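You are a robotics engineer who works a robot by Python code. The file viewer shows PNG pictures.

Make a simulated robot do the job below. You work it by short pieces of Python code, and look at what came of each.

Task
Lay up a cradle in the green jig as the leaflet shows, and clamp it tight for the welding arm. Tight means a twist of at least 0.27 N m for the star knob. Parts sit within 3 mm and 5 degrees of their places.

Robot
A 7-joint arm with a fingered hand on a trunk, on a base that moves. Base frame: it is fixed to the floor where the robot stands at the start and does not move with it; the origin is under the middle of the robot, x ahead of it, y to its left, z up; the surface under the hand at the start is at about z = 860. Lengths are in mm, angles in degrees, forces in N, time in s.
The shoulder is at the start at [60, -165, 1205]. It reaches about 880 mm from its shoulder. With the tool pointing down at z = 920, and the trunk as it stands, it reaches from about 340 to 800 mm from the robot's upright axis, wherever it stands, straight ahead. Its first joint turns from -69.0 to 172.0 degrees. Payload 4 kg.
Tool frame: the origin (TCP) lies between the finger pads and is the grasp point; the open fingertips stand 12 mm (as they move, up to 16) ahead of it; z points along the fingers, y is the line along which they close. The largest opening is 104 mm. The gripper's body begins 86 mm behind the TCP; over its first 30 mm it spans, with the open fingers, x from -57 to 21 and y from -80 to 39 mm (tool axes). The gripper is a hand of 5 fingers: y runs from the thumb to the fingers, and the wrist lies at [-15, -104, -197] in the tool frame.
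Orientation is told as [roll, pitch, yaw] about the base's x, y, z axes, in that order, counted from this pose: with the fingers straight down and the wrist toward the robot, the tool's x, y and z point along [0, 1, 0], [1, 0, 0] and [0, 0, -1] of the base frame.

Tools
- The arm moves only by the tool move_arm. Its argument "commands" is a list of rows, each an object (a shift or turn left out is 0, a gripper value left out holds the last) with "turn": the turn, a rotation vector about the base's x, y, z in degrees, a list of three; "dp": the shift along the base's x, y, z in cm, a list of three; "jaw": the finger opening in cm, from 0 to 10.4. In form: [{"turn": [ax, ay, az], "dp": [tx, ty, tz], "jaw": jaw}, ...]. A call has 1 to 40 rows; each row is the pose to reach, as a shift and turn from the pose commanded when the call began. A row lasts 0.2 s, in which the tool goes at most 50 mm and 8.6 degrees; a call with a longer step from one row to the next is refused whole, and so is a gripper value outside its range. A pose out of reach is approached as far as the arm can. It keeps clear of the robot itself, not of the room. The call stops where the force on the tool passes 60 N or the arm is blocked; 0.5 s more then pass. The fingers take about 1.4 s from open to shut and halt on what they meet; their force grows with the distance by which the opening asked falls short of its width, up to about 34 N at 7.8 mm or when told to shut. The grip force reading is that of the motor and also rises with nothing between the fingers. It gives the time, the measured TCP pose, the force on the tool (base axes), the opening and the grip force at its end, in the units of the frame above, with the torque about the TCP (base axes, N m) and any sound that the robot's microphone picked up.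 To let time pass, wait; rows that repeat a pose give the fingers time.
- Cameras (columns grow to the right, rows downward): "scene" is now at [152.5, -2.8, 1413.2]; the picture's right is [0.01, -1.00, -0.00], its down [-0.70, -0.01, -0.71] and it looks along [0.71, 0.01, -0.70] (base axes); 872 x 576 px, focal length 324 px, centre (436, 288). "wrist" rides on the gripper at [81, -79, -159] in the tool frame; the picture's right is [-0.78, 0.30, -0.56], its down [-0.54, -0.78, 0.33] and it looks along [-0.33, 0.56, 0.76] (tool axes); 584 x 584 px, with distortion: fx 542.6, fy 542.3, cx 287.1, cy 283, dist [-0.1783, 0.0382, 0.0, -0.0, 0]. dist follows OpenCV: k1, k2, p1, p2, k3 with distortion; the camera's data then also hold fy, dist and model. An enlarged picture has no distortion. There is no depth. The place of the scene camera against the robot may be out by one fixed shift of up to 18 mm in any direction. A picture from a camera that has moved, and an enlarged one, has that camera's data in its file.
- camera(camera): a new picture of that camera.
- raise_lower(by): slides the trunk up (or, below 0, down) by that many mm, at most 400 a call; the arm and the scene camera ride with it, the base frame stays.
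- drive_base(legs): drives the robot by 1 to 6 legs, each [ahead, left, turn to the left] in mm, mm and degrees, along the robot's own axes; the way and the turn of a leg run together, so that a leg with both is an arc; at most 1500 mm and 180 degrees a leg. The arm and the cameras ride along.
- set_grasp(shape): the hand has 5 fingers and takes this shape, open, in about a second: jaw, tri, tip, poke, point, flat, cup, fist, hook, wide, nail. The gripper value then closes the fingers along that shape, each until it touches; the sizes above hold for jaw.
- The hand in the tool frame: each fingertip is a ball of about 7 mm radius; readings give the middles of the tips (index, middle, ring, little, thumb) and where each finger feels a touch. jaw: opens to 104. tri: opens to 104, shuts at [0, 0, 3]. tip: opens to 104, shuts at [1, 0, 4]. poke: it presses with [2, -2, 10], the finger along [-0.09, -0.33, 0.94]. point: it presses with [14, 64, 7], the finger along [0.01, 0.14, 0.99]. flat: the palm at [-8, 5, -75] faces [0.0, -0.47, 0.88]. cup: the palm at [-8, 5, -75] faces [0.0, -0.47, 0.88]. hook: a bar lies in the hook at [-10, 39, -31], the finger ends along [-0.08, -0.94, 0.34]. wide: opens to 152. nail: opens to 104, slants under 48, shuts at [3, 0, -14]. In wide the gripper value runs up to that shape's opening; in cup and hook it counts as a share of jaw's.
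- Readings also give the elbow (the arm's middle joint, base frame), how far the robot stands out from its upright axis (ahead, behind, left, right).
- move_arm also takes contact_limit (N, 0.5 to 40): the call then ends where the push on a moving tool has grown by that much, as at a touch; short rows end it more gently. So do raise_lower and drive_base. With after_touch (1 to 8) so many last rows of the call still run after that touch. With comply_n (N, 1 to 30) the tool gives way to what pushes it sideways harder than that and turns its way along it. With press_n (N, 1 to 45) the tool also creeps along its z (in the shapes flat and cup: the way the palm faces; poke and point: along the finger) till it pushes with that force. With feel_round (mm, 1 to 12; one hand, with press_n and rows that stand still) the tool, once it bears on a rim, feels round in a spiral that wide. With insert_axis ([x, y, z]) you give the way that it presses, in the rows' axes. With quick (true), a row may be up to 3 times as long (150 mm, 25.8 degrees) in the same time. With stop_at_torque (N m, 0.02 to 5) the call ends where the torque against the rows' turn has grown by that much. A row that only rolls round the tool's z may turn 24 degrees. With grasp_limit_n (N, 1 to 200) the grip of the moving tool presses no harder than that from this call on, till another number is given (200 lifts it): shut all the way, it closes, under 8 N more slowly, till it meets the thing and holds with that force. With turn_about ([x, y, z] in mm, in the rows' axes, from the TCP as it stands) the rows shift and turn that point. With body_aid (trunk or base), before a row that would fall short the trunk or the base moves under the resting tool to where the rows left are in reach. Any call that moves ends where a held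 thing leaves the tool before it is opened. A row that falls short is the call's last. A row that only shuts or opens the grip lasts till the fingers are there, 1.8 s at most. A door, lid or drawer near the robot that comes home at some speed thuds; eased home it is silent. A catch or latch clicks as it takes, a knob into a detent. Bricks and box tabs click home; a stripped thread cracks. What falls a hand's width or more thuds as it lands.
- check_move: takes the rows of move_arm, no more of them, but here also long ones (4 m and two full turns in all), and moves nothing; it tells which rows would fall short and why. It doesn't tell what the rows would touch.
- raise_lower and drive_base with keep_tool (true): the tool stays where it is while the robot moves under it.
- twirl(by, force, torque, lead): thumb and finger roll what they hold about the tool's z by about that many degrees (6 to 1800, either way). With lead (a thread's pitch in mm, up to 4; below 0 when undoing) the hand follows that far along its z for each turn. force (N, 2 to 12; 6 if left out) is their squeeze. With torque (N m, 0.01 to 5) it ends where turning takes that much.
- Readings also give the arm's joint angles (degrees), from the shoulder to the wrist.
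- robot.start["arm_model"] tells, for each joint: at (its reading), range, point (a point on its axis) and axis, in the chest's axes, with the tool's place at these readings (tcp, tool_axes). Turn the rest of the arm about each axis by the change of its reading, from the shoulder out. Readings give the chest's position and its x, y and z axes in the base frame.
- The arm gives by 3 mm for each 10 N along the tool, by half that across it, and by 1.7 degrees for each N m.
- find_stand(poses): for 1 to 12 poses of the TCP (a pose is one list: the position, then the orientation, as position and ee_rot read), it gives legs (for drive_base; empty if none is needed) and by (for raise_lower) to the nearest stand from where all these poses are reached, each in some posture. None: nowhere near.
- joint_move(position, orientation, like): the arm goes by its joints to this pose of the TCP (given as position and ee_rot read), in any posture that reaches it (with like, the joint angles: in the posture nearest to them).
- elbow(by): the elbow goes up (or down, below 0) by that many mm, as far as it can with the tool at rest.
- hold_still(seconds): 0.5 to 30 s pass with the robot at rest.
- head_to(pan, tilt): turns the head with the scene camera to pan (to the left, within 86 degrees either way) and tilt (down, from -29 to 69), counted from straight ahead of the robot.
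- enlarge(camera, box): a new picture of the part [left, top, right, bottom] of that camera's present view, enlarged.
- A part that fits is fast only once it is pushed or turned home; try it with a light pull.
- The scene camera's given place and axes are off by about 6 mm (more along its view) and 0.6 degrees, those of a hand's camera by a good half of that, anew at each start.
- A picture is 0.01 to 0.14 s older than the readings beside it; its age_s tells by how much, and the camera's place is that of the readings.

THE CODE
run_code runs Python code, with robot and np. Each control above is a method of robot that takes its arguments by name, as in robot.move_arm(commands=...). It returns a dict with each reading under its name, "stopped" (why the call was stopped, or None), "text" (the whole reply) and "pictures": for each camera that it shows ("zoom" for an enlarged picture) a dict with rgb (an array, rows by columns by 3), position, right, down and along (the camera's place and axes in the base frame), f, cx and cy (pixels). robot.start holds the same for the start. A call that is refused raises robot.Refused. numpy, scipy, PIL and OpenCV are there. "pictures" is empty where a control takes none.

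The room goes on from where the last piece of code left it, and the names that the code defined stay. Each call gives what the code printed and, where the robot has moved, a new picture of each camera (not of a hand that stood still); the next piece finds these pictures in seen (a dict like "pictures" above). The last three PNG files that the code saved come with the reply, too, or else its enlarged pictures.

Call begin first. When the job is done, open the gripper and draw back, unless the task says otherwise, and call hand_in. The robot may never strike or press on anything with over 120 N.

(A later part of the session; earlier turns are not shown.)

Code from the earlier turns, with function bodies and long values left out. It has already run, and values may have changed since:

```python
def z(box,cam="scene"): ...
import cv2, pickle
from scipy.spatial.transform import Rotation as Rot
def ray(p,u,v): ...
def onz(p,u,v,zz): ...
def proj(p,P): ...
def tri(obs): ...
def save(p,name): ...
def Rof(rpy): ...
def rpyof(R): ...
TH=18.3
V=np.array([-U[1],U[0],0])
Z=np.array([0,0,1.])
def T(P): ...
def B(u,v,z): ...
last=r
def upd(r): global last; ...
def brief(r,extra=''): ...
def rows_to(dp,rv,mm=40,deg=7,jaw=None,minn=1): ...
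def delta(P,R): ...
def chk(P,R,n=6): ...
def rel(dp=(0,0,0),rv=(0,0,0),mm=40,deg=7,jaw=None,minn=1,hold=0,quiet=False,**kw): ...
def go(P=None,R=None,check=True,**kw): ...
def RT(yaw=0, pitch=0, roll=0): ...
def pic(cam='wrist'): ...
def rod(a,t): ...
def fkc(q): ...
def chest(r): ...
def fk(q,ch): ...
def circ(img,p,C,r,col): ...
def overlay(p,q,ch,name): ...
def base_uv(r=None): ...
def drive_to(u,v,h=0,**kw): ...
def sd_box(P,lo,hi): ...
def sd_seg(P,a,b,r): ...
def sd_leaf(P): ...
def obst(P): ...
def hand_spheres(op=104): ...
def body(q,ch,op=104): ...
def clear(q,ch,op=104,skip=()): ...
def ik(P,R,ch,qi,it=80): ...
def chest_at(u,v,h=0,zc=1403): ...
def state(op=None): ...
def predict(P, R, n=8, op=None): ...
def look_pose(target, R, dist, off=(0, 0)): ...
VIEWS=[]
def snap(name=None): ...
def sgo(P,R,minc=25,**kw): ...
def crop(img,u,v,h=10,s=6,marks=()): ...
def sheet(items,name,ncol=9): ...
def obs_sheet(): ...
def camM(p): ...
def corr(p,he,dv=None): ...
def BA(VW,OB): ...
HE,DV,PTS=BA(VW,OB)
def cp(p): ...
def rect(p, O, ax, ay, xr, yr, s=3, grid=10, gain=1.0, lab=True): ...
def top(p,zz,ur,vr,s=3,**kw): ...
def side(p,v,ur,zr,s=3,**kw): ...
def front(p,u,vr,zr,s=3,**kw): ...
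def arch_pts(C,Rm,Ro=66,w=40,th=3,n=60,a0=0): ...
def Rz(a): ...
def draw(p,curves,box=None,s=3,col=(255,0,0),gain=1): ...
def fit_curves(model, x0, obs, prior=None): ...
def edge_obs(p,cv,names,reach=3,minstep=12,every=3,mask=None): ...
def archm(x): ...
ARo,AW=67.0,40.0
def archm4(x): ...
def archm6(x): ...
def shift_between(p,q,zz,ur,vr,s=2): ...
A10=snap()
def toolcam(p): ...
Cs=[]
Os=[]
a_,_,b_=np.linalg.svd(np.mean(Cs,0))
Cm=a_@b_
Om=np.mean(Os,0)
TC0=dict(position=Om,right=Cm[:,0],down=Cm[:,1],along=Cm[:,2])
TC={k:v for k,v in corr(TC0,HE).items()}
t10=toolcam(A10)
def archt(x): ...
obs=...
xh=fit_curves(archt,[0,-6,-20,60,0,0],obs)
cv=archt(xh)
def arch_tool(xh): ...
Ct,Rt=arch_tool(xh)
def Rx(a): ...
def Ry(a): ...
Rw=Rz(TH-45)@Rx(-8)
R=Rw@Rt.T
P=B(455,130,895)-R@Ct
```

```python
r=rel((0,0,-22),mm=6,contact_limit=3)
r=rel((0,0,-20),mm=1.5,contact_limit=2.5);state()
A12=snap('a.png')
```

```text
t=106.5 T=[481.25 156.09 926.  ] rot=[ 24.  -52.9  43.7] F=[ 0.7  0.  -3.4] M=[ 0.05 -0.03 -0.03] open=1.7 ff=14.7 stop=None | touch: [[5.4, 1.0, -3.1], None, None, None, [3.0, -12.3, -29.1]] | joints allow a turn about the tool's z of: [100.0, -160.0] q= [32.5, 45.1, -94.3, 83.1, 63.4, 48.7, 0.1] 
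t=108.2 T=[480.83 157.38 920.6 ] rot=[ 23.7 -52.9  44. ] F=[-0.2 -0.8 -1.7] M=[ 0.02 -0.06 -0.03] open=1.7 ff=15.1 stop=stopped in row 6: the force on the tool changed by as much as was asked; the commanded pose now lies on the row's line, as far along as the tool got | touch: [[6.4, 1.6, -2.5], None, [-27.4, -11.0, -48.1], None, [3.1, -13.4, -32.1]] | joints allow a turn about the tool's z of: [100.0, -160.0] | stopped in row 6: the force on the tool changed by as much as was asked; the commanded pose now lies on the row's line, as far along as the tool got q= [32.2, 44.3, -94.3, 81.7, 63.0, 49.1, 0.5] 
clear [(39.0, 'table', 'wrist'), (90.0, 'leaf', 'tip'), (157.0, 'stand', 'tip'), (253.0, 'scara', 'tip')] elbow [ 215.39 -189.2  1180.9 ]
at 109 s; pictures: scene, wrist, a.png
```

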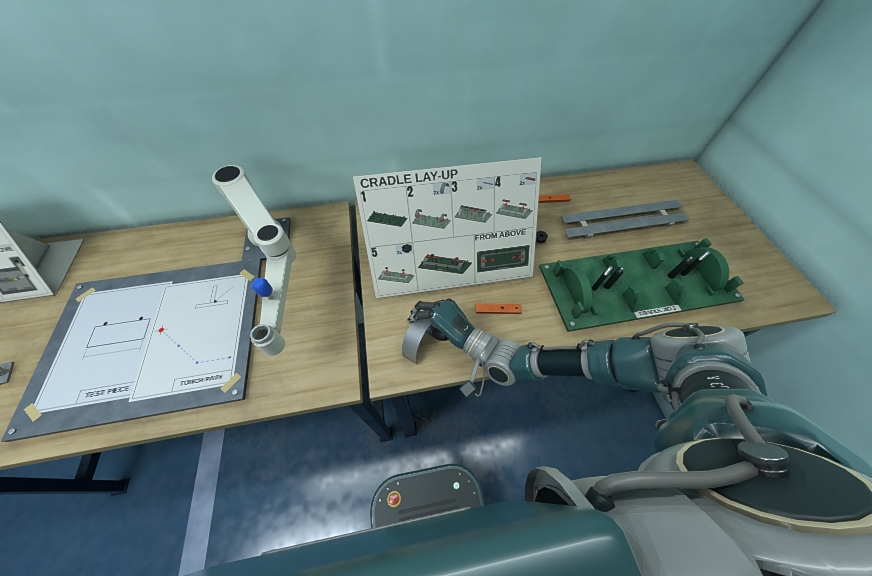

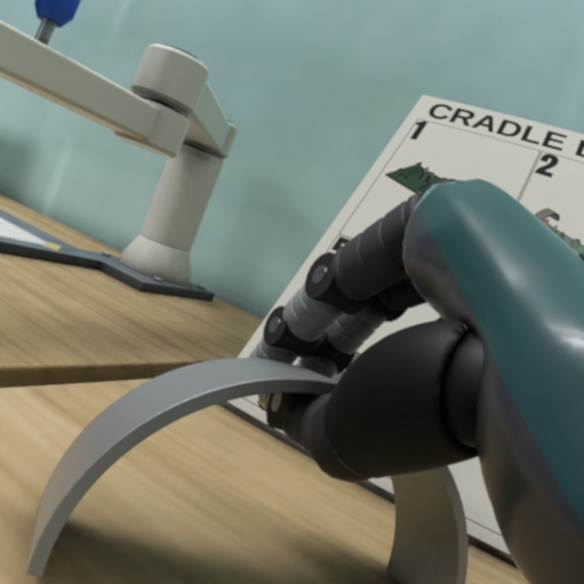

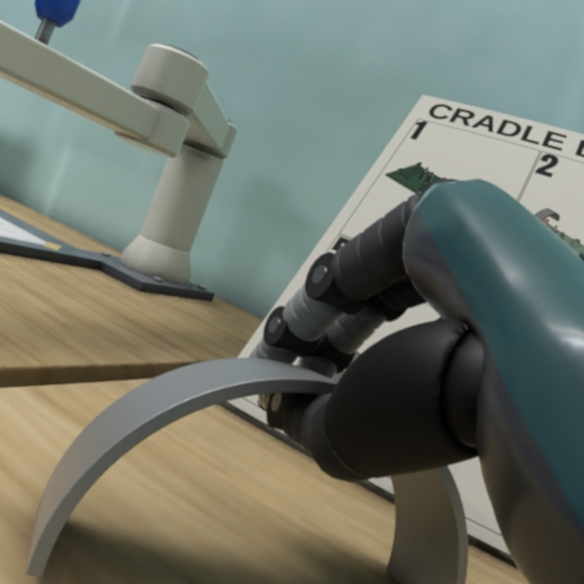

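```python
yw=Rz(TH-45)@np.array([0,1,0.])
rows=[dict(dp=list((-yw*i*0.9+np.array([0,0,-min(i,2)*0.7]))/10),jaw=(2+3.2*i)/10) for i in range(1,9)]
rows+=[rows[-1]]*2
r=upd(robot.move_arm(commands=rows));brief(r);print(r['fingertips'])
A13=snap('a.png')
```

```text
t=111.6 T=[475.95 151.2  918.6 ] rot=[ 24.1 -52.8  43.8] F=[0.2 0.1 0.3] M=[ 0.   -0.02  0.01] open=26.8 ff=0.1 stop=None | mean force: [0.17, -0.18, -0.12] | joints allow a turn about the tool's z of: [100.0, -160.0] q= [31.7, 44.8, -94.5, 81.6, 62.5, 50.0, 1.0] 
[[9.0, 21.2, 4.1], [-8.7, 21.2, 4.1], [-25.0, -6.6, -56.3], [-36.1, -8.4, -61.7], [-0.5, -21.3, 2.4]]
at 112 s; pictures: scene, wrist, a.png
```

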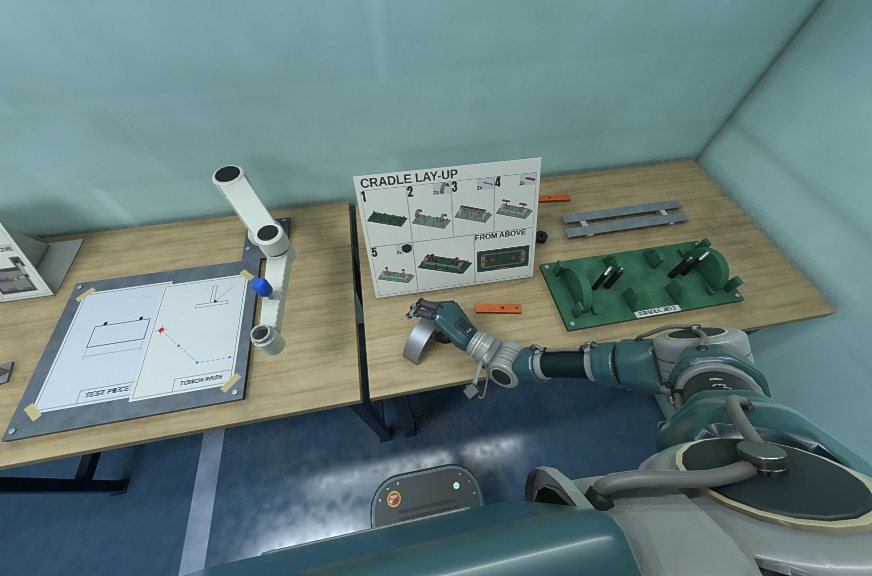

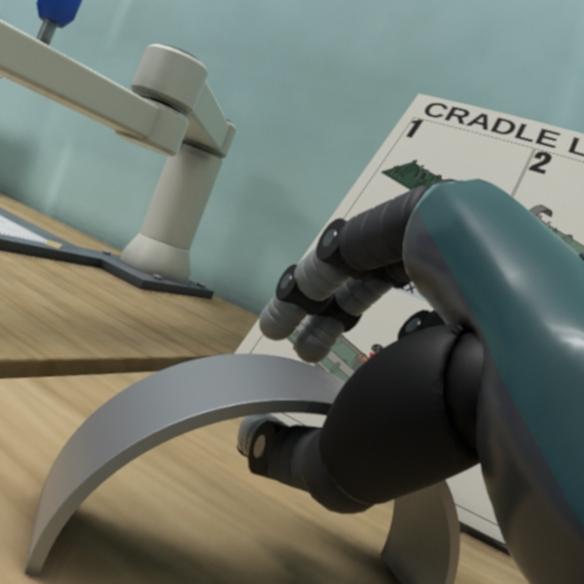

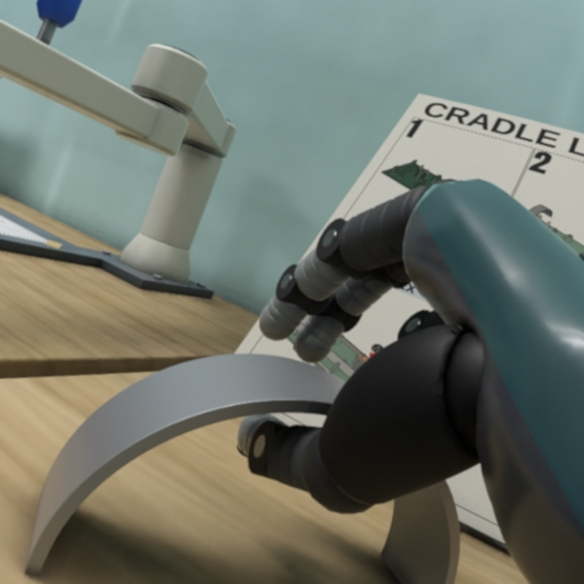

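```python
rel((0,0,4),jaw=38,hold=1)
r=rel(-yw*70,mm=6,contact_limit=3)
rel((0,0,70),mm=20)
sgo(B(420,70,1010),RT(45,0),mm=25,deg=6)
A14=snap('a.png');state()
```

```text
t=112.9 T=[474.72 150.03 922.7 ] rot=[ 23.9 -53.   43.7] F=[ 0.  -0.5  0.3] M=[ 0.01  0.01 -0.01] open=37.1 ff=0.1 stop=None | joints allow a turn about the tool's z of: [100.0, -160.0] q= [31.8, 45.5, -94.2, 82.8, 62.7, 49.4, 0.6] 
t=116.0 T=[425.63 101.59 922.1 ] rot=[ 24.  -52.9  43.9] F=[-0.5  0.6 -0.3] M=[-0.04  0.01 -0.03] open=37.5 ff=0.0 stop=None | joints allow a turn about the tool's z of: [100.0, -160.0] q= [27.8, 53.0, -95.3, 86.6, 59.1, 55.0, 1.7] 
t=117.2 T=[426.86 102.14 991.7 ] rot=[ 23.9 -52.9  43.7] F=[ 0.3 -0.2  0.6] M=[ 0.01  0.03 -0.01] open=37.5 ff=0.1 stop=None | joints allow a turn about the tool's z of: [100.0, -170.0] q= [30.8, 62.1, -93.5, 102.5, 63.5, 47.9, -3.3] 
ik fail at 7
t=121.2 T=[ 420.1    70.24 1009.8 ] rot=[ 0.4 -0.4 63.5] F=[ 0.2 -0.5  0. ] M=[0.   0.   0.01] open=37.7 ff=0.1 stop=None | joints allow a turn about the tool's z of: [120.0, -210.0] q= [6.7, 52.8, -30.8, 125.6, 47.9, -58.5, 0.6] 
clear [(173.0, 'table', 'f'), (174.0, 'leaf', 'tip'), (242.0, 'stand', 'tip'), (311.0, 'scara', 'f')] elbow [ 121.09 -228.79 1188.6 ]
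at 122 s; pictures: scene, wrist, a.png
```

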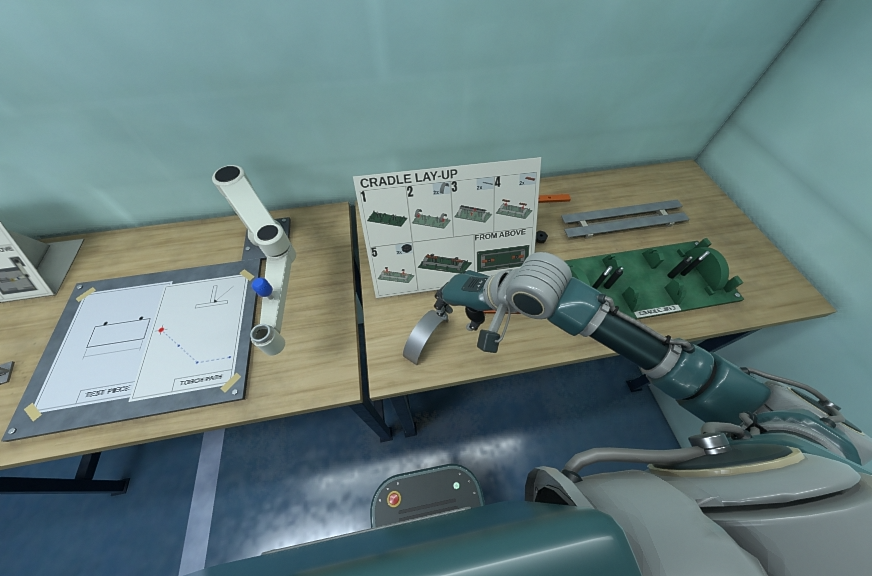

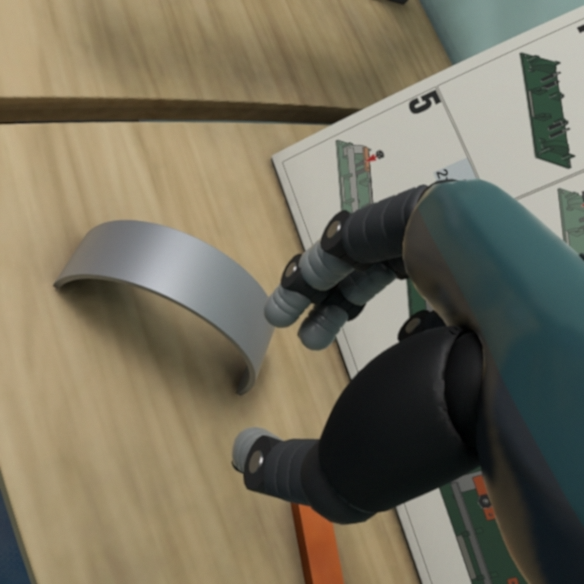

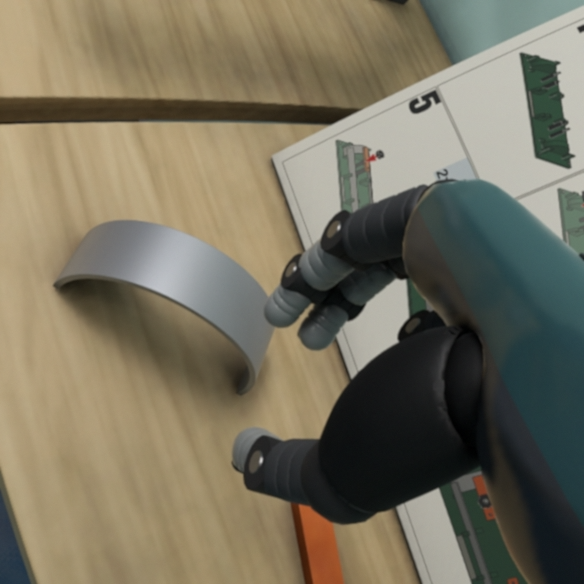

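```python
sgo(B(430,120,1100),RT(80,0),mm=30,deg=7)
def hand_zoom(h=38):
    p=pic('scene');q=proj(p,np.array(last['position'])+Rof(last['ee_rot'])@np.array([0,0,-25.])+V*14)[0]
    return robot.enlarge(camera='scene',box=[int(q[0]-h*1.5),int(q[1]-h),int(q[0]+h*1.5),int(q[1]+h)])['pictures']['zoom']
sgo(B(430,170,1250),RT(85,0,0)@Rot.from_euler('y',35,degrees=True).as_matrix(),mm=30,deg=7)
ims=[]
for sh in ('tri','jaw','tip','nail'):
    r=upd(robot.set_grasp(shape=sh));r=rel(jaw=40,hold=1,quiet=True);print(sh,r['fingertips'],r['opening'])
    ims.append(cv2.resize(hand_zoom(55)['rgb'],(654,432)))
save(np.vstack([np.hstack(ims[:2]),np.hstack(ims[2:])]),'a.png')
```

```text
t=123.2 T=[ 429.22  119.15 1100.3 ] rot=[-0.3  0.3 98.5] F=[-0.1 -0.4 -0.1] M=[ 0.01 -0.02  0.01] open=37.7 ff=0.1 stop=None | joints allow a turn about the tool's z of: [90.0, -180.0] q= [31.6, 47.7, -37.9, 121.9, 76.9, -76.4, -28.3] 
t=125.0 T=[ 429.29  170.64 1252.2 ] rot=[ 34.9   0.  103.1] F=[-0.5  0.   1.2] M=[0.03 0.04 0.01] open=37.7 ff=0.0 stop=None | joints allow a turn about the tool's z of: [210.0, -80.0] q= [55.9, 30.1, -38.9, 98.4, 109.2, -101.5, -7.7] 
tri [[8.3, 27.6, 3.7], [-7.3, 26.7, 4.1], [-25.1, -7.3, -55.1], [-36.0, -8.7, -61.9], [0.0, -27.2, 3.6]] 39.7
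jaw [[5.7, 26.6, 3.9], [-11.9, 26.7, 4.2], [-27.3, 28.4, 0.1], [-43.5, 30.3, -11.3], [0.0, -27.7, 3.8]] 39.7
tip [[0.9, 26.8, 4.2], [-8.6, -4.3, -47.1], [-24.2, -6.5, -54.6], [-36.2, -7.4, -61.8], [0.0, -27.0, 3.4]] 36.6
nail [[2.5, 26.6, -14.0], [-8.2, -4.0, -46.6], [-24.2, -6.5, -54.6], [-36.2, -7.4, -61.8], [0.6, -27.0, -15.8]] 40.3
at 137 s; pictures: scene, wrist, a.png
```

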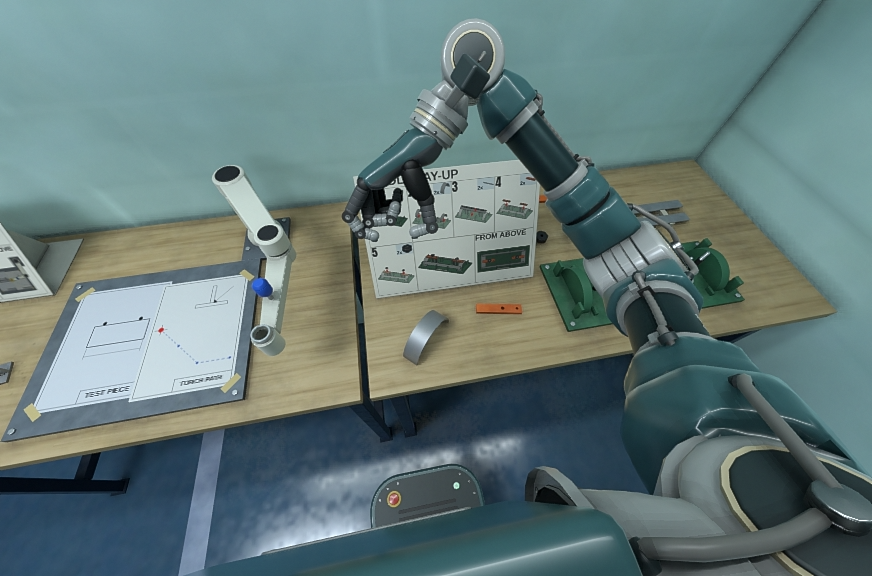

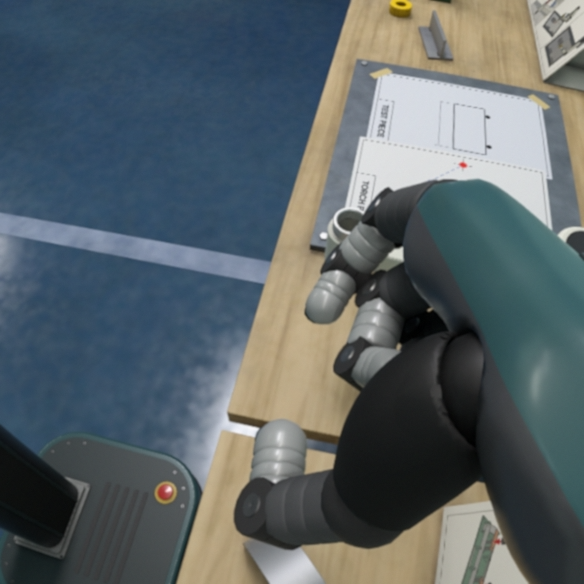

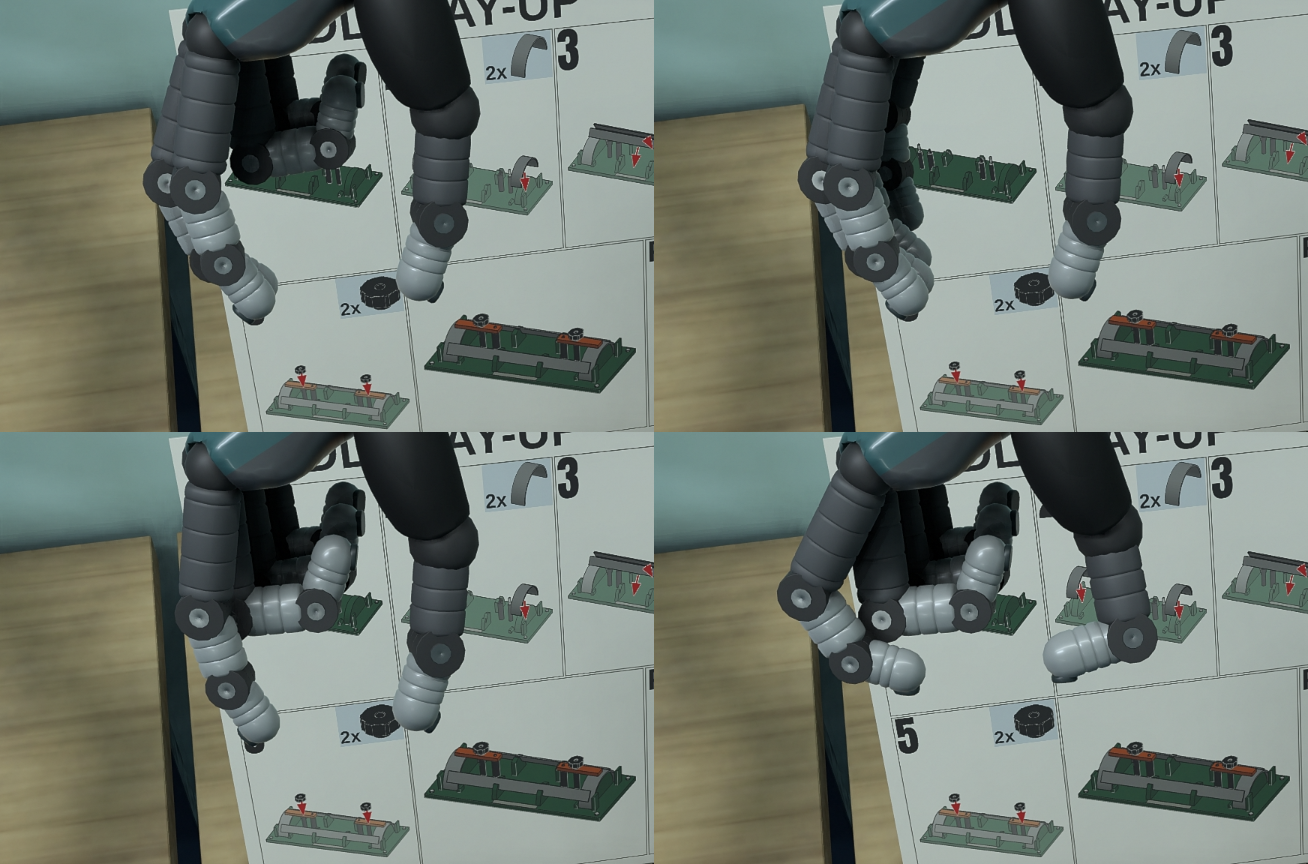

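```python
class Est: pass
E=Est()
def ereset(r):
    E.P=np.array(r['position'],float);E.R=Rof(r['ee_rot']);E.v=1.1**2;E.w=0.2**2
def emove(r,dp,rv):
    if r['stopped'] is not None:
        Rn=Rof(r['ee_rot']);Pn=np.array(r['position'],float);L=np.linalg.norm(dp)
        if L>1e-6 and np.linalg.norm(rv)<1e-6 and L<120 and 'as much as was asked' in r['stopped']:
            d=dp/L;E.P=E.P+d*((Pn-E.P)@d);E.v=max(E.v,0.8**2)
        else: ereset(r)
        return
    E.P=E.P+dp;E.R=Rot.from_rotvec(rv,degrees=True).as_matrix()@E.R
    mv=np.linalg.norm(dp)+3*np.linalg.norm(rv)
    if mv<2: return
    E.v+=(0.05+0.003*mv)**2;E.w+=(0.01+0.0004*mv)**2
    inn=np.array(r['position'])-E.P;ri=Rot.from_matrix(Rof(r['ee_rot'])@E.R.T).as_rotvec(degrees=True)
    if np.linalg.norm(inn)>6 or np.linalg.norm(ri)>2: print('  (filter reset',inn,ri,')');ereset(r);return
    k=E.v/(E.v+1.1**2);E.P=E.P+k*inn;E.v*=1-k
    k=E.w/(E.w+0.2**2);E.R=Rot.from_rotvec(k*ri,degrees=True).as_matrix()@E.R;E.w*=1-k
def delta(P,R):
    dp=np.array(P,float)-E.P if P is not None else np.zeros(3)
    rv=Rot.from_matrix(R@E.R.T).as_rotvec(degrees=True) if R is not None else np.zeros(3)
    return dp,rv
def run(rows,quiet=False,**kw):
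    r=upd(robot.move_arm(commands=rows,**kw));l=rows[-1]
    dp=np.array(l.get('dp',[0,0,0]),float)*10;rv=np.array(l.get('turn',[0,0,0]),float)
    if any(k in kw for k in('press_n','comply_n','turn_about','body_aid','after_touch')): ereset(r)
    else: emove(r,dp,rv)
    if not quiet: brief(r)
    return r
def rel(dp=(0,0,0),rv=(0,0,0),mm=40,deg=7,jaw=None,minn=1,hold=0,quiet=False,**kw):
    rows=rows_to(dp,rv,mm,deg,jaw,minn); rows+= [rows[-1]]*hold
    assert len(rows)<=40,len(rows)
    return run(rows,quiet,**kw)
def brief(r,extra=''):
    s=f"t={r['time_s']} read={T(r['position'])} est={T(E.P)} rot={np.array(r['ee_rot'])} F={np.array(r['ft_force'])} M={np.array(r['ft_torque'])} open={r['opening']} ff={r['finger_force']}"
    if r['stopped']: s+=' STOP: '+r['stopped'][:90]
    for k in r:
        if k not in ('stopped','text','time_s','position','ee_rot','ft_force','ft_torque','opening','finger_force','shape','fingertips','joint angles','elbow','trunk travel left (down, up)','robot x, y, heading','stands out','chest position','chest axes','head pan, tilt','pictures') and not k.startswith('joints allow') and not k.startswith('stopped in'):
            s+=f" | {k}: {r[k]}"
    print(s,'q=',np.round(r['joint angles']).astype(int).tolist(),extra)
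def drive_to(u,v,h=0,**kw):
    b=base_uv(); a=np.radians(b[2]); d=np.array([u-b[0],v-b[1]])
    ah=d[0]*np.cos(a)+d[1]*np.sin(a); le=-d[0]*np.sin(a)+d[1]*np.cos(a)
    legs=[]
    if np.hypot(ah,le)>3: legs.append([float(ah),float(le),0])
    if abs(h-b[2])>1: legs.append([0,0,float(h-b[2])])
    r=upd(robot.drive_base(legs=legs,**kw)); ereset(r); brief(r); print('base',base_uv(),r['stands out']); return r
def snap(name=None):
    r=upd(robot.hold_still(seconds=0.5)); p=pic(); p['r']={k:v for k,v in r.items() if k not in('pictures','text')}; p['EP']=E.P.copy();p['ER']=E.R.copy(); VIEWS.append(p)
    if name: save(p,name)
    return p
def ep(p):
    # camera from the filtered tool pose and the calibrated mount
    q=dict(p);q.update(position=p['EP']+p['ER']@TC['position'],right=p['ER']@TC['right'],down=p['ER']@TC['down'],along=p['ER']@TC['along']);return q
def shape(s):
    r=upd(robot.set_grasp(shape=s));return r
ereset(last)
shape('tri');rel(jaw=60,hold=1)
a14=cp(A14)
obs=[(a14,'f1',53,286),(a14,'o+',125,220),(a14,'o+',170,228),(a14,'o+',215,248),(a14,'o+',255,280),(a14,'i-',100,280),(a14,'i-',160,296),(a14,'i-',220,332),(a14,'f0',243,395)]
x=fit_curves(archm4,[455,130,860.3,-45],obs,prior=np.array([1e3,1e3,0.2,1e3]));XA=x
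R=RT(90+x[3],0)
sgo(B(430,110,1080),R)
sgo(B(x[0],x[1],1000),R)
sgo(B(x[0],x[1],960),R)
A15=snap();cv=archm4(x);save(draw(ep(A15),[cv[k] for k in('o-','i-','o+')],s=3),'a.png')
```

```text
t=140.2 read=[ 429.89  170.54 1250.8 ] est=[ 429.89  170.54 1250.8 ] rot=[ 34.9   0.  103.1] F=[-0.3  0.2  0. ] M=[0.   0.   0.02] open=60.6 ff=0.1 | mean force: [-0.04, -0.02, 0.07] q= [56, 30, -39, 98, 109, -101, -8] 
fit [458.71 131.31 860.4  -43.81] rms 1.26
t=142.3 read=[ 428.45  109.82 1079.7 ] est=[ 428.98  109.88 1079.8 ] rot=[ 0.1  0.1 64.4] F=[-0.5 -0.3  0. ] M=[ 0.    0.   -0.03] open=60.6 ff=0.0 q= [25, 52, -40, 131, 50, -69, 12] 
t=143.7 read=[ 458.28  131.56 1000.5 ] est=[ 458.53  131.42 1000.21] rot=[ 0.2  0.2 64.5] F=[ 0.9  0.1 -0.5] M=[-0.01  0.   -0.01] open=60.6 ff=0.0 q= [22, 44, -46, 118, 42, -61, 6] 
t=144.6 read=[459.8  131.37 960.4 ] est=[459.05 131.33 960.12] rot=[ 0.3 -0.4 64.4] F=[0.1 0.1 0.5] M=[-0.02 -0.02 -0.01] open=60.6 ff=0.1 q= [19, 43, -47, 113, 40, -55, 4]
at 145 s; pictures: scene, wrist, a.png
```

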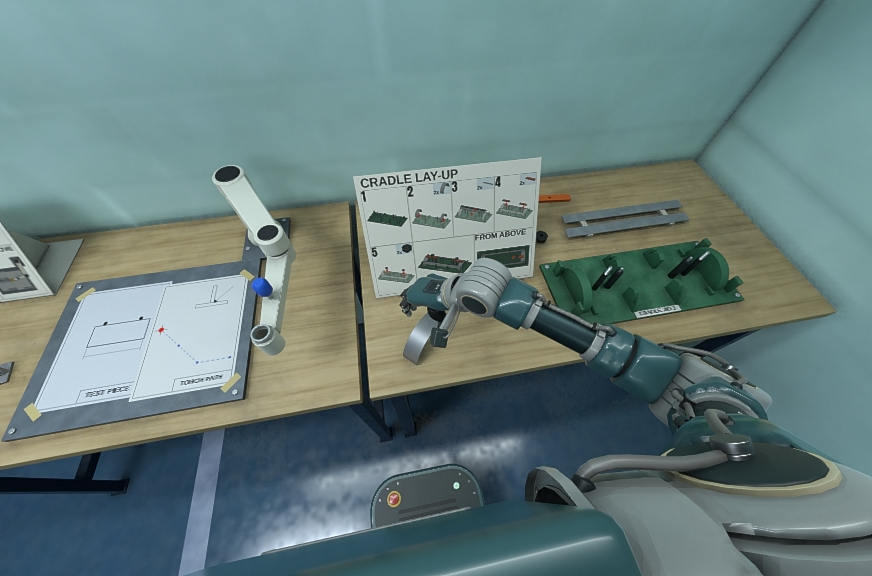

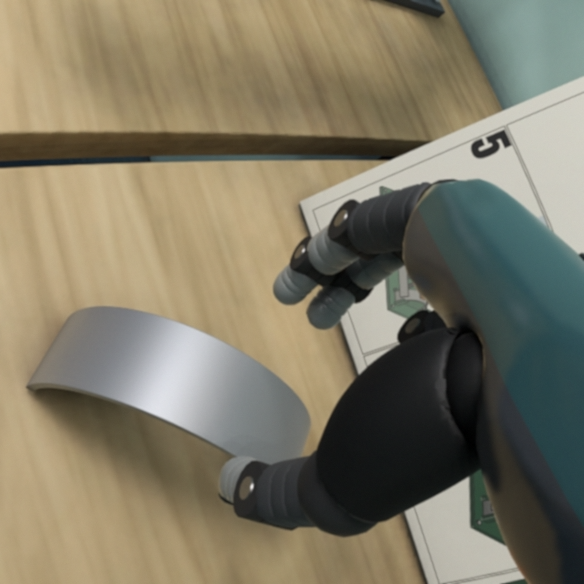

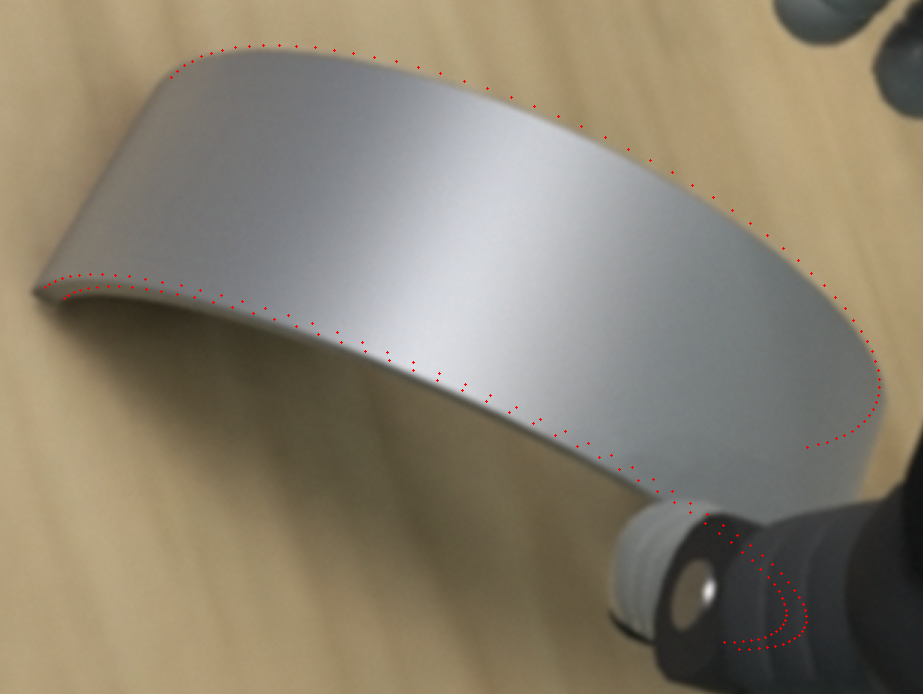

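```python
e15=ep(A15)
obs=[(e15,'f1',25.5,387),(e15,'o+',105,306.5),(e15,'o+',160,316.5),(e15,'o+',220,341),(e15,'o+',280,380),(e15,'o+',307,412),(e15,'i-',100,398.5),(e15,'i-',160,420),(e15,'i-',220,449)]
x6=fit_curves(archm6,[458,131,860,-44,67,40],obs,prior=np.array([1e3,1e3,0.1,1e3,1e2,0.5]))
XA=x6;R=RT(90+x6[3],0);yv=R[:,1];C=B(x6[0],x6[1],0)
go(C-yv*27+Z*950,R,jaw=40,hold=1)
r=rel((0,0,-16),mm=1,contact_limit=1.5);zc=E.P[2];print('touch z',zc,r['position'][2])
rel((0,0,15))
r=rel((0,0,-20),mm=1,contact_limit=1.5);print('touch z',E.P[2],r['position'][2])
rel((0,0,15))
```

```text
fit [457.28 129.85 860.   -43.91  68.3   39.84] rms 0.3
t=146.0 read=[438.19 111.24 949.3 ] est=[438.47 110.61 949.83] rot=[ 0.   0.  64.4] F=[-1.  -0.8 -0.6] M=[ 0.   -0.02 -0.02] open=38.3 ff=0.0 q= [15, 47, -46, 115, 40, -52, 4] 
t=149.1 read=[440.15 110.8  939.5 ] est=[438.47 110.61 939.5 ] rot=[ 0.  -0.1 64.4] F=[-0.2 -0.3  1.1] M=[ 0.01  0.03 -0.02] open=39.2 ff=0.1 STOP: stopped in row 13: the force on the tool changed by as much as was asked; the commanded po | touch: [[5.0, 27.6, 11.8], None, None, None, None] q= [15, 46, -47, 114, 40, -51, 3] 
touch z 939.5 939.5
t=149.7 read=[438.76 110.42 953.9 ] est=[438.57 110.54 954.29] rot=[ 0.   0.  64.3] F=[0.6 0.6 0.2] M=[-0.02  0.    0.04] open=39.8 ff=0.0 q= [16, 47, -46, 116, 40, -53, 4] 
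t=153.6 read=[441.07 111.02 939.3 ] est=[438.57 110.54 939.3 ] rot=[ 0.  -0.1 64.4] F=[-1.  -0.1  1.5] M=[0.04 0.   0.03] open=39.5 ff=0.0 STOP: stopped in row 17: the force on the tool changed by as much as was asked; the commanded po | touch: [[4.8, 29.6, 12.6], None, None, None, None] q= [15, 46, -47, 114, 40, -51, 3] 
touch z 939.3 939.3
t=154.2 read=[438.32 110.04 955.5 ] est=[438.48 110.36 954.72] rot=[ 0.   0.  64.3] F=[ 0.3 -1.1 -0.8] M=[0.02 0.   0.01] open=39.5 ff=0.0 q= [16, 47, -46, 116, 40, -53, 4]
at 154 s; pictures: scene, wrist
```

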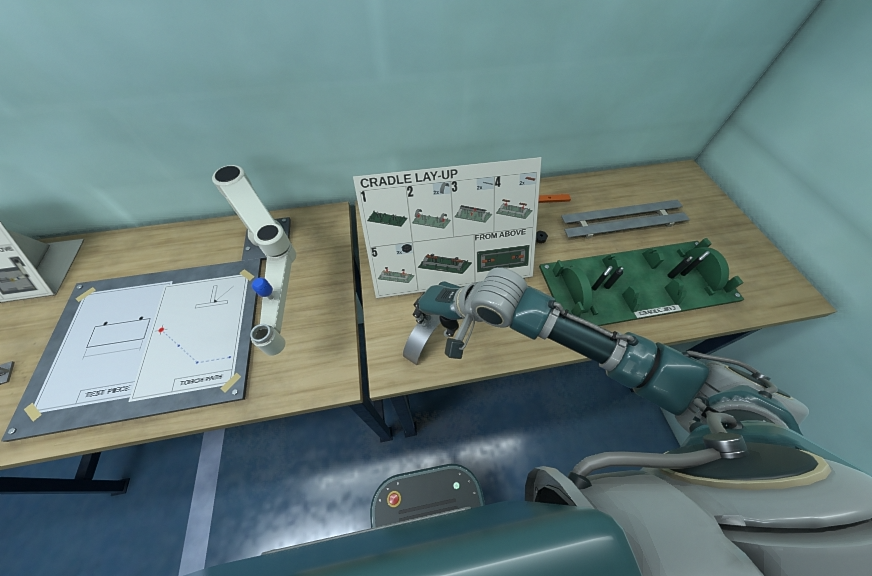

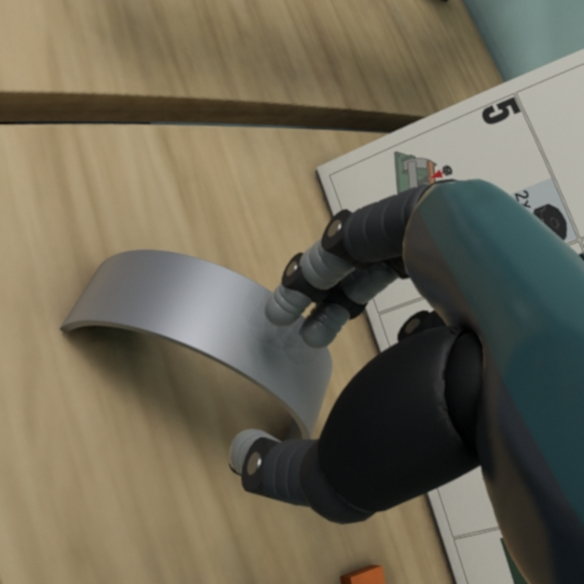

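```python
ARo=68.0;ATH=4.0
def archm4(x):
    c=arch_pts(B(x[0],x[1],x[2]),Rz(TH+x[3]),ARo,AW,ATH);c['f1']=c['o-'][-1:];c['f0']=c['o-'][:1];return c
go(C+Z*950,R,jaw=56,hold=1)
go(C+Z*929,R,mm=5,contact_limit=3)
A16=snap();cv=archm4([XA[0],XA[1],860,XA[3]]);save(draw(ep(A16),[cv[k] for k in('o-','i-','o+')],s=3),'a.png')
r=run([dict(jaw=j/10) for j in (52,48,45)]+[dict(jaw=4.5)],grasp_limit_n=5);print(r['fingertips'])
A17=snap();save(draw(ep(A17),[cv[k] for k in('o-','i-','o+')],s=3),'b.png')
```

```text
t=155.0 read=[457.98 128.71 950.4 ] est=[457.47 129.55 950.11] rot=[-0.1  0.  64.4] F=[-0.6  0.1 -0.8] M=[0.01 0.02 0.01] open=55.6 ff=0.0 q= [18, 43, -48, 112, 40, -54, 3] 
t=156.5 read=[458.48 128.96 929.4 ] est=[457.54 129.66 929.09] rot=[ 0.   0.  64.3] F=[-0.9  0.1 -0.5] M=[ 0.02 -0.01  0.01] open=55.3 ff=0.0 q= [17, 42, -48, 109, 39, -52, 2] 
t=158.3 read=[458.48 128.96 929.4 ] est=[457.54 129.66 929.09] rot=[ 0.   0.  64.3] F=[0.5 0.  0.2] M=[0.   0.05 0.06] open=44.7 ff=0.1 | mean force: [0.17, -0.25, 0.15] q= [17, 42, -48, 109, 39, -52, 2] 
[[9.2, 28.7, 3.8], [-9.2, 29.2, 3.7], [-25.2, -7.1, -55.6], [-35.8, -7.4, -61.9], [0.0, -30.6, 3.1]]
at 159 s; pictures: scene, wrist, a.png, b.png
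```

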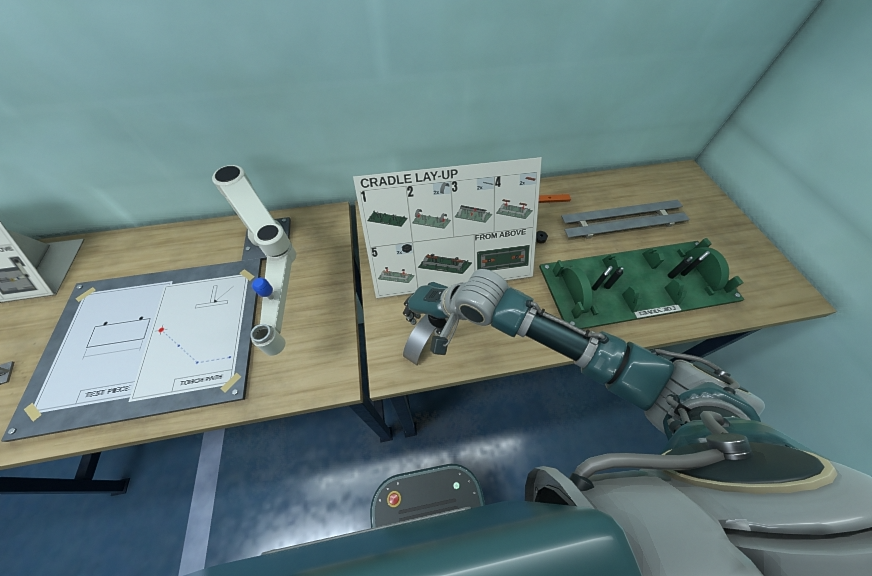

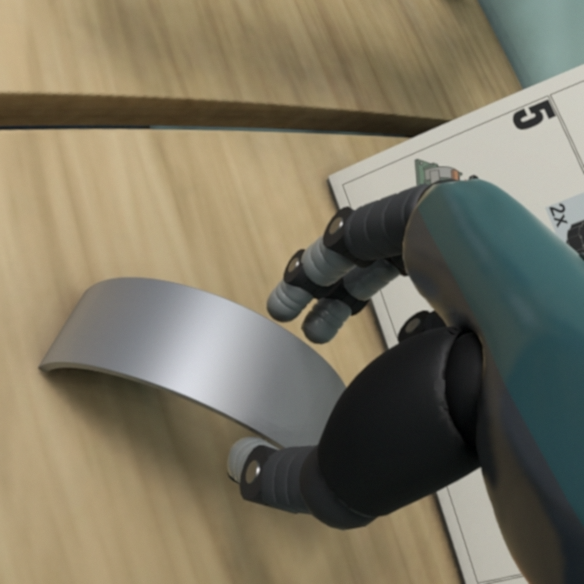

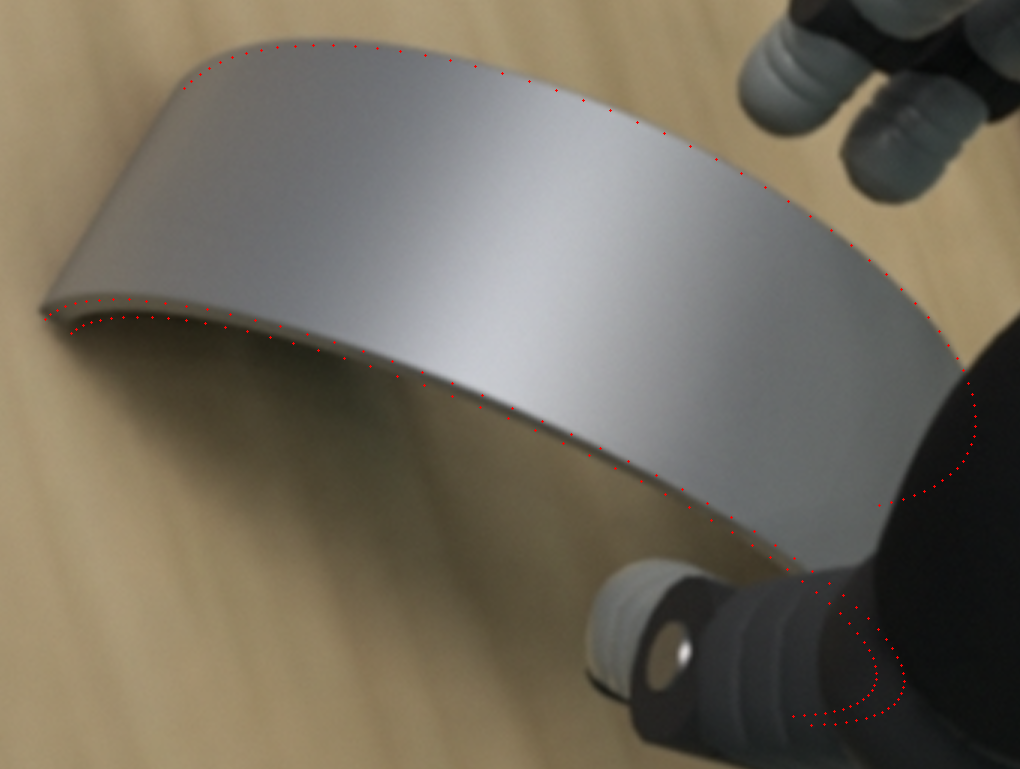

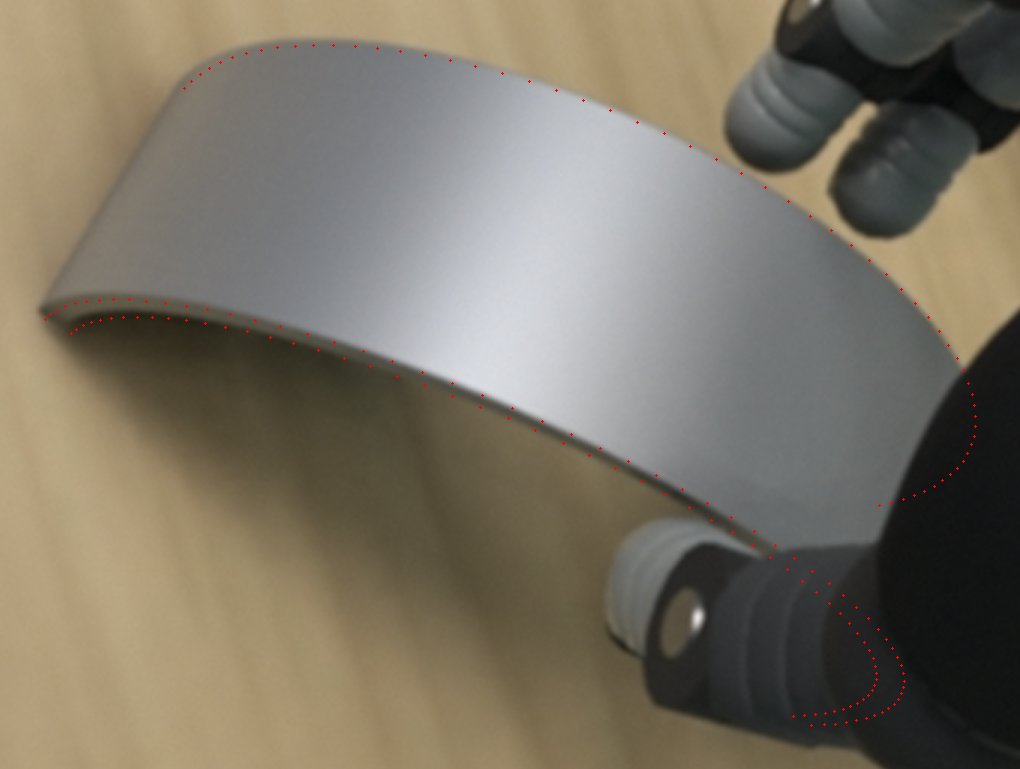

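```python
r=run([dict(jaw=3.3)]*3,grasp_limit_n=5);print(r['fingertips'])
A18=snap();save(draw(ep(A18),[cv[k] for k in('o-','i-','o+')],s=3),'b.png');brief(last)
```

```text
t=160.1 read=[458.51 129.06 929.4 ] est=[457.54 129.66 929.09] rot=[ 0.   0.  64.3] F=[ 0.3 -0.8  0.5] M=[ 0.01 -0.02  0.03] open=36.1 ff=4.9 | mean force: [-0.1, -0.38, 0.37] | touch: [[9.2, 18.6, 3.7], [-9.5, 19.1, 3.5], None, None, [-0.1, -21.1, 2.5]] q= [17, 42, -48, 109, 39, -52, 2] 
[[8.1, 24.8, 4.7], [-9.4, 25.2, 3.8], [-24.1, -7.7, -62.0], [-36.6, -7.3, -67.5], [0.2, -27.1, 3.1]]
t=160.6 read=[458.48 128.96 929.4 ] est=[457.54 129.66 929.09] rot=[ 0.   0.  64.3] F=[-0.7  0.   0.7] M=[0.01 0.   0.02] open=35.6 ff=5.5 | mean force: [0.1, -0.11, 0.32] | touch: [[8.1, 19.3, 4.9], [-8.5, 19.3, 4.1], None, None, [0.7, -20.6, 3.2]] q= [17, 42, -48, 109, 39, -52, 2]
at 161 s; pictures: scene, wrist, b.png
```

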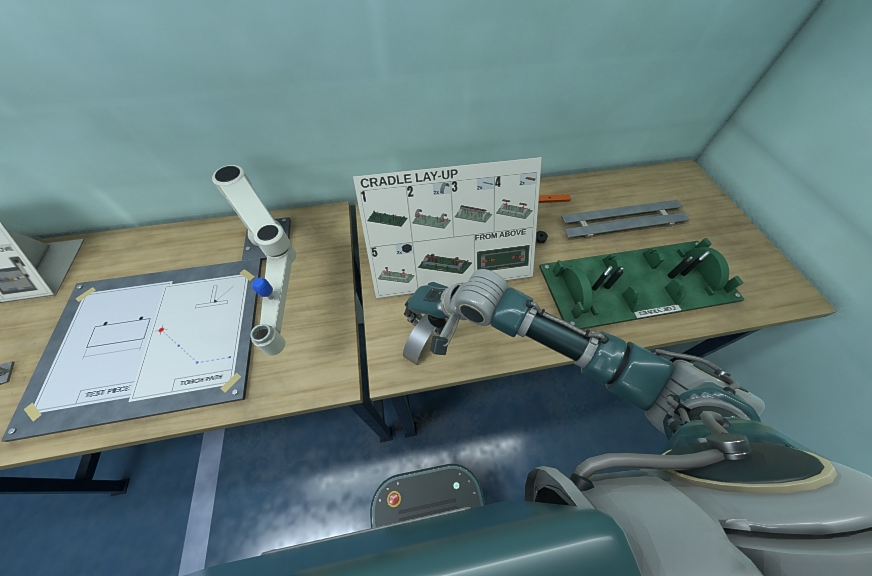

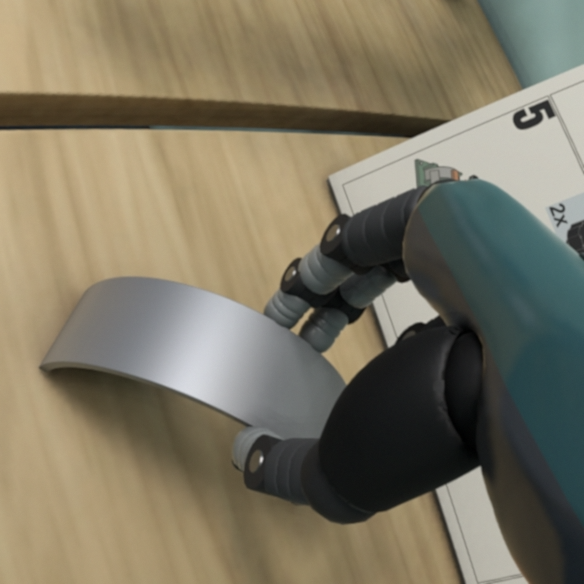

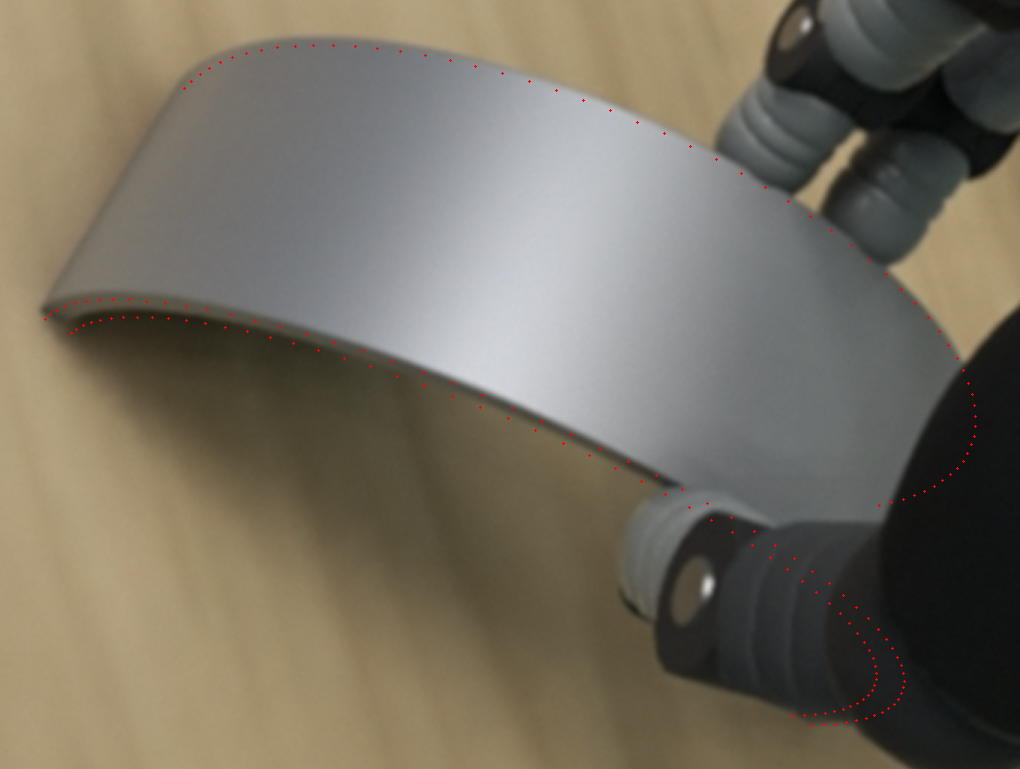

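```python
r=run([dict(jaw=3.0)]*3,grasp_limit_n=12);print(r['fingertips'])
r=rel((0,0,10),mm=3,hold=3);print(r['fingertips'])
A19=snap();r=upd(robot.hold_still(seconds=2));brief(r);A20=snap()
def ovl_tool(p,curves,name,**kw): save(draw(toolcam(p),curves,**kw),name)
cvt=arch_pts([0,-0.8,69],np.diag([-1,1,-1.]),ARo,AW,ATH)
ovl_tool(A19,[cvt[k] for k in('o-','i-','o+')],'a.png',s=2.5);ovl_tool(A20,[cvt[k] for k in('o-','i-','o+')],'b.png',s=2.5)
```

```text
t=161.5 read=[458.67 128.9  929.3 ] est=[457.54 129.66 929.09] rot=[ 0.   0.  64.3] F=[ 0.4 -0.6  0.4] M=[0.05 0.   0.  ] open=34.5 ff=11.9 | mean force: [-0.31, -0.11, -0.08] | touch: [[9.5, 19.3, 4.3], [-9.5, 18.8, 3.9], None, None, [0.2, -20.9, 2.8]] q= [17, 42, -48, 109, 39, -52, 2] 
[[9.4, 23.8, 3.8], [-9.1, 23.8, 4.6], [-24.8, -4.3, -64.7], [-36.7, -6.2, -68.8], [-0.1, -25.5, 3.5]]
t=163.1 read=[459.62 129.22 938.7 ] est=[457.92 129.58 939.02] rot=[ 0.   0.  64.3] F=[-0.9  0.  -2. ] M=[ 0.   -0.03 -0.01] open=34.5 ff=12.0 | mean force: [-0.08, 0.2, -2.34] | touch: [[9.5, 18.9, 3.3], [-8.5, 19.8, 3.7], None, None, [0.5, -21.0, 2.4]] q= [18, 42, -48, 111, 39, -53, 3] 
[[9.4, 23.8, 3.8], [-9.1, 23.8, 4.6], [-24.7, -4.7, -65.9], [-36.7, -6.2, -68.8], [-0.1, -25.5, 3.5]]
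t=165.6 read=[459.56 129.34 938.6 ] est=[457.92 129.58 939.02] rot=[ 0.   0.  64.3] F=[ 0.2 -0.4 -2.5] M=[0.04 0.01 0.01] open=34.2 ff=11.5 | mean force: [-0.1, -0.05, -2.5] | touch: [[9.4, 19.0, 3.2], [-8.7, 18.6, 4.3], None, None, [0.8, -21.6, 2.9]] q= [18, 42, -48, 111, 39, -53, 3]
at 166 s; pictures: scene, wrist, a.png, b.png
```

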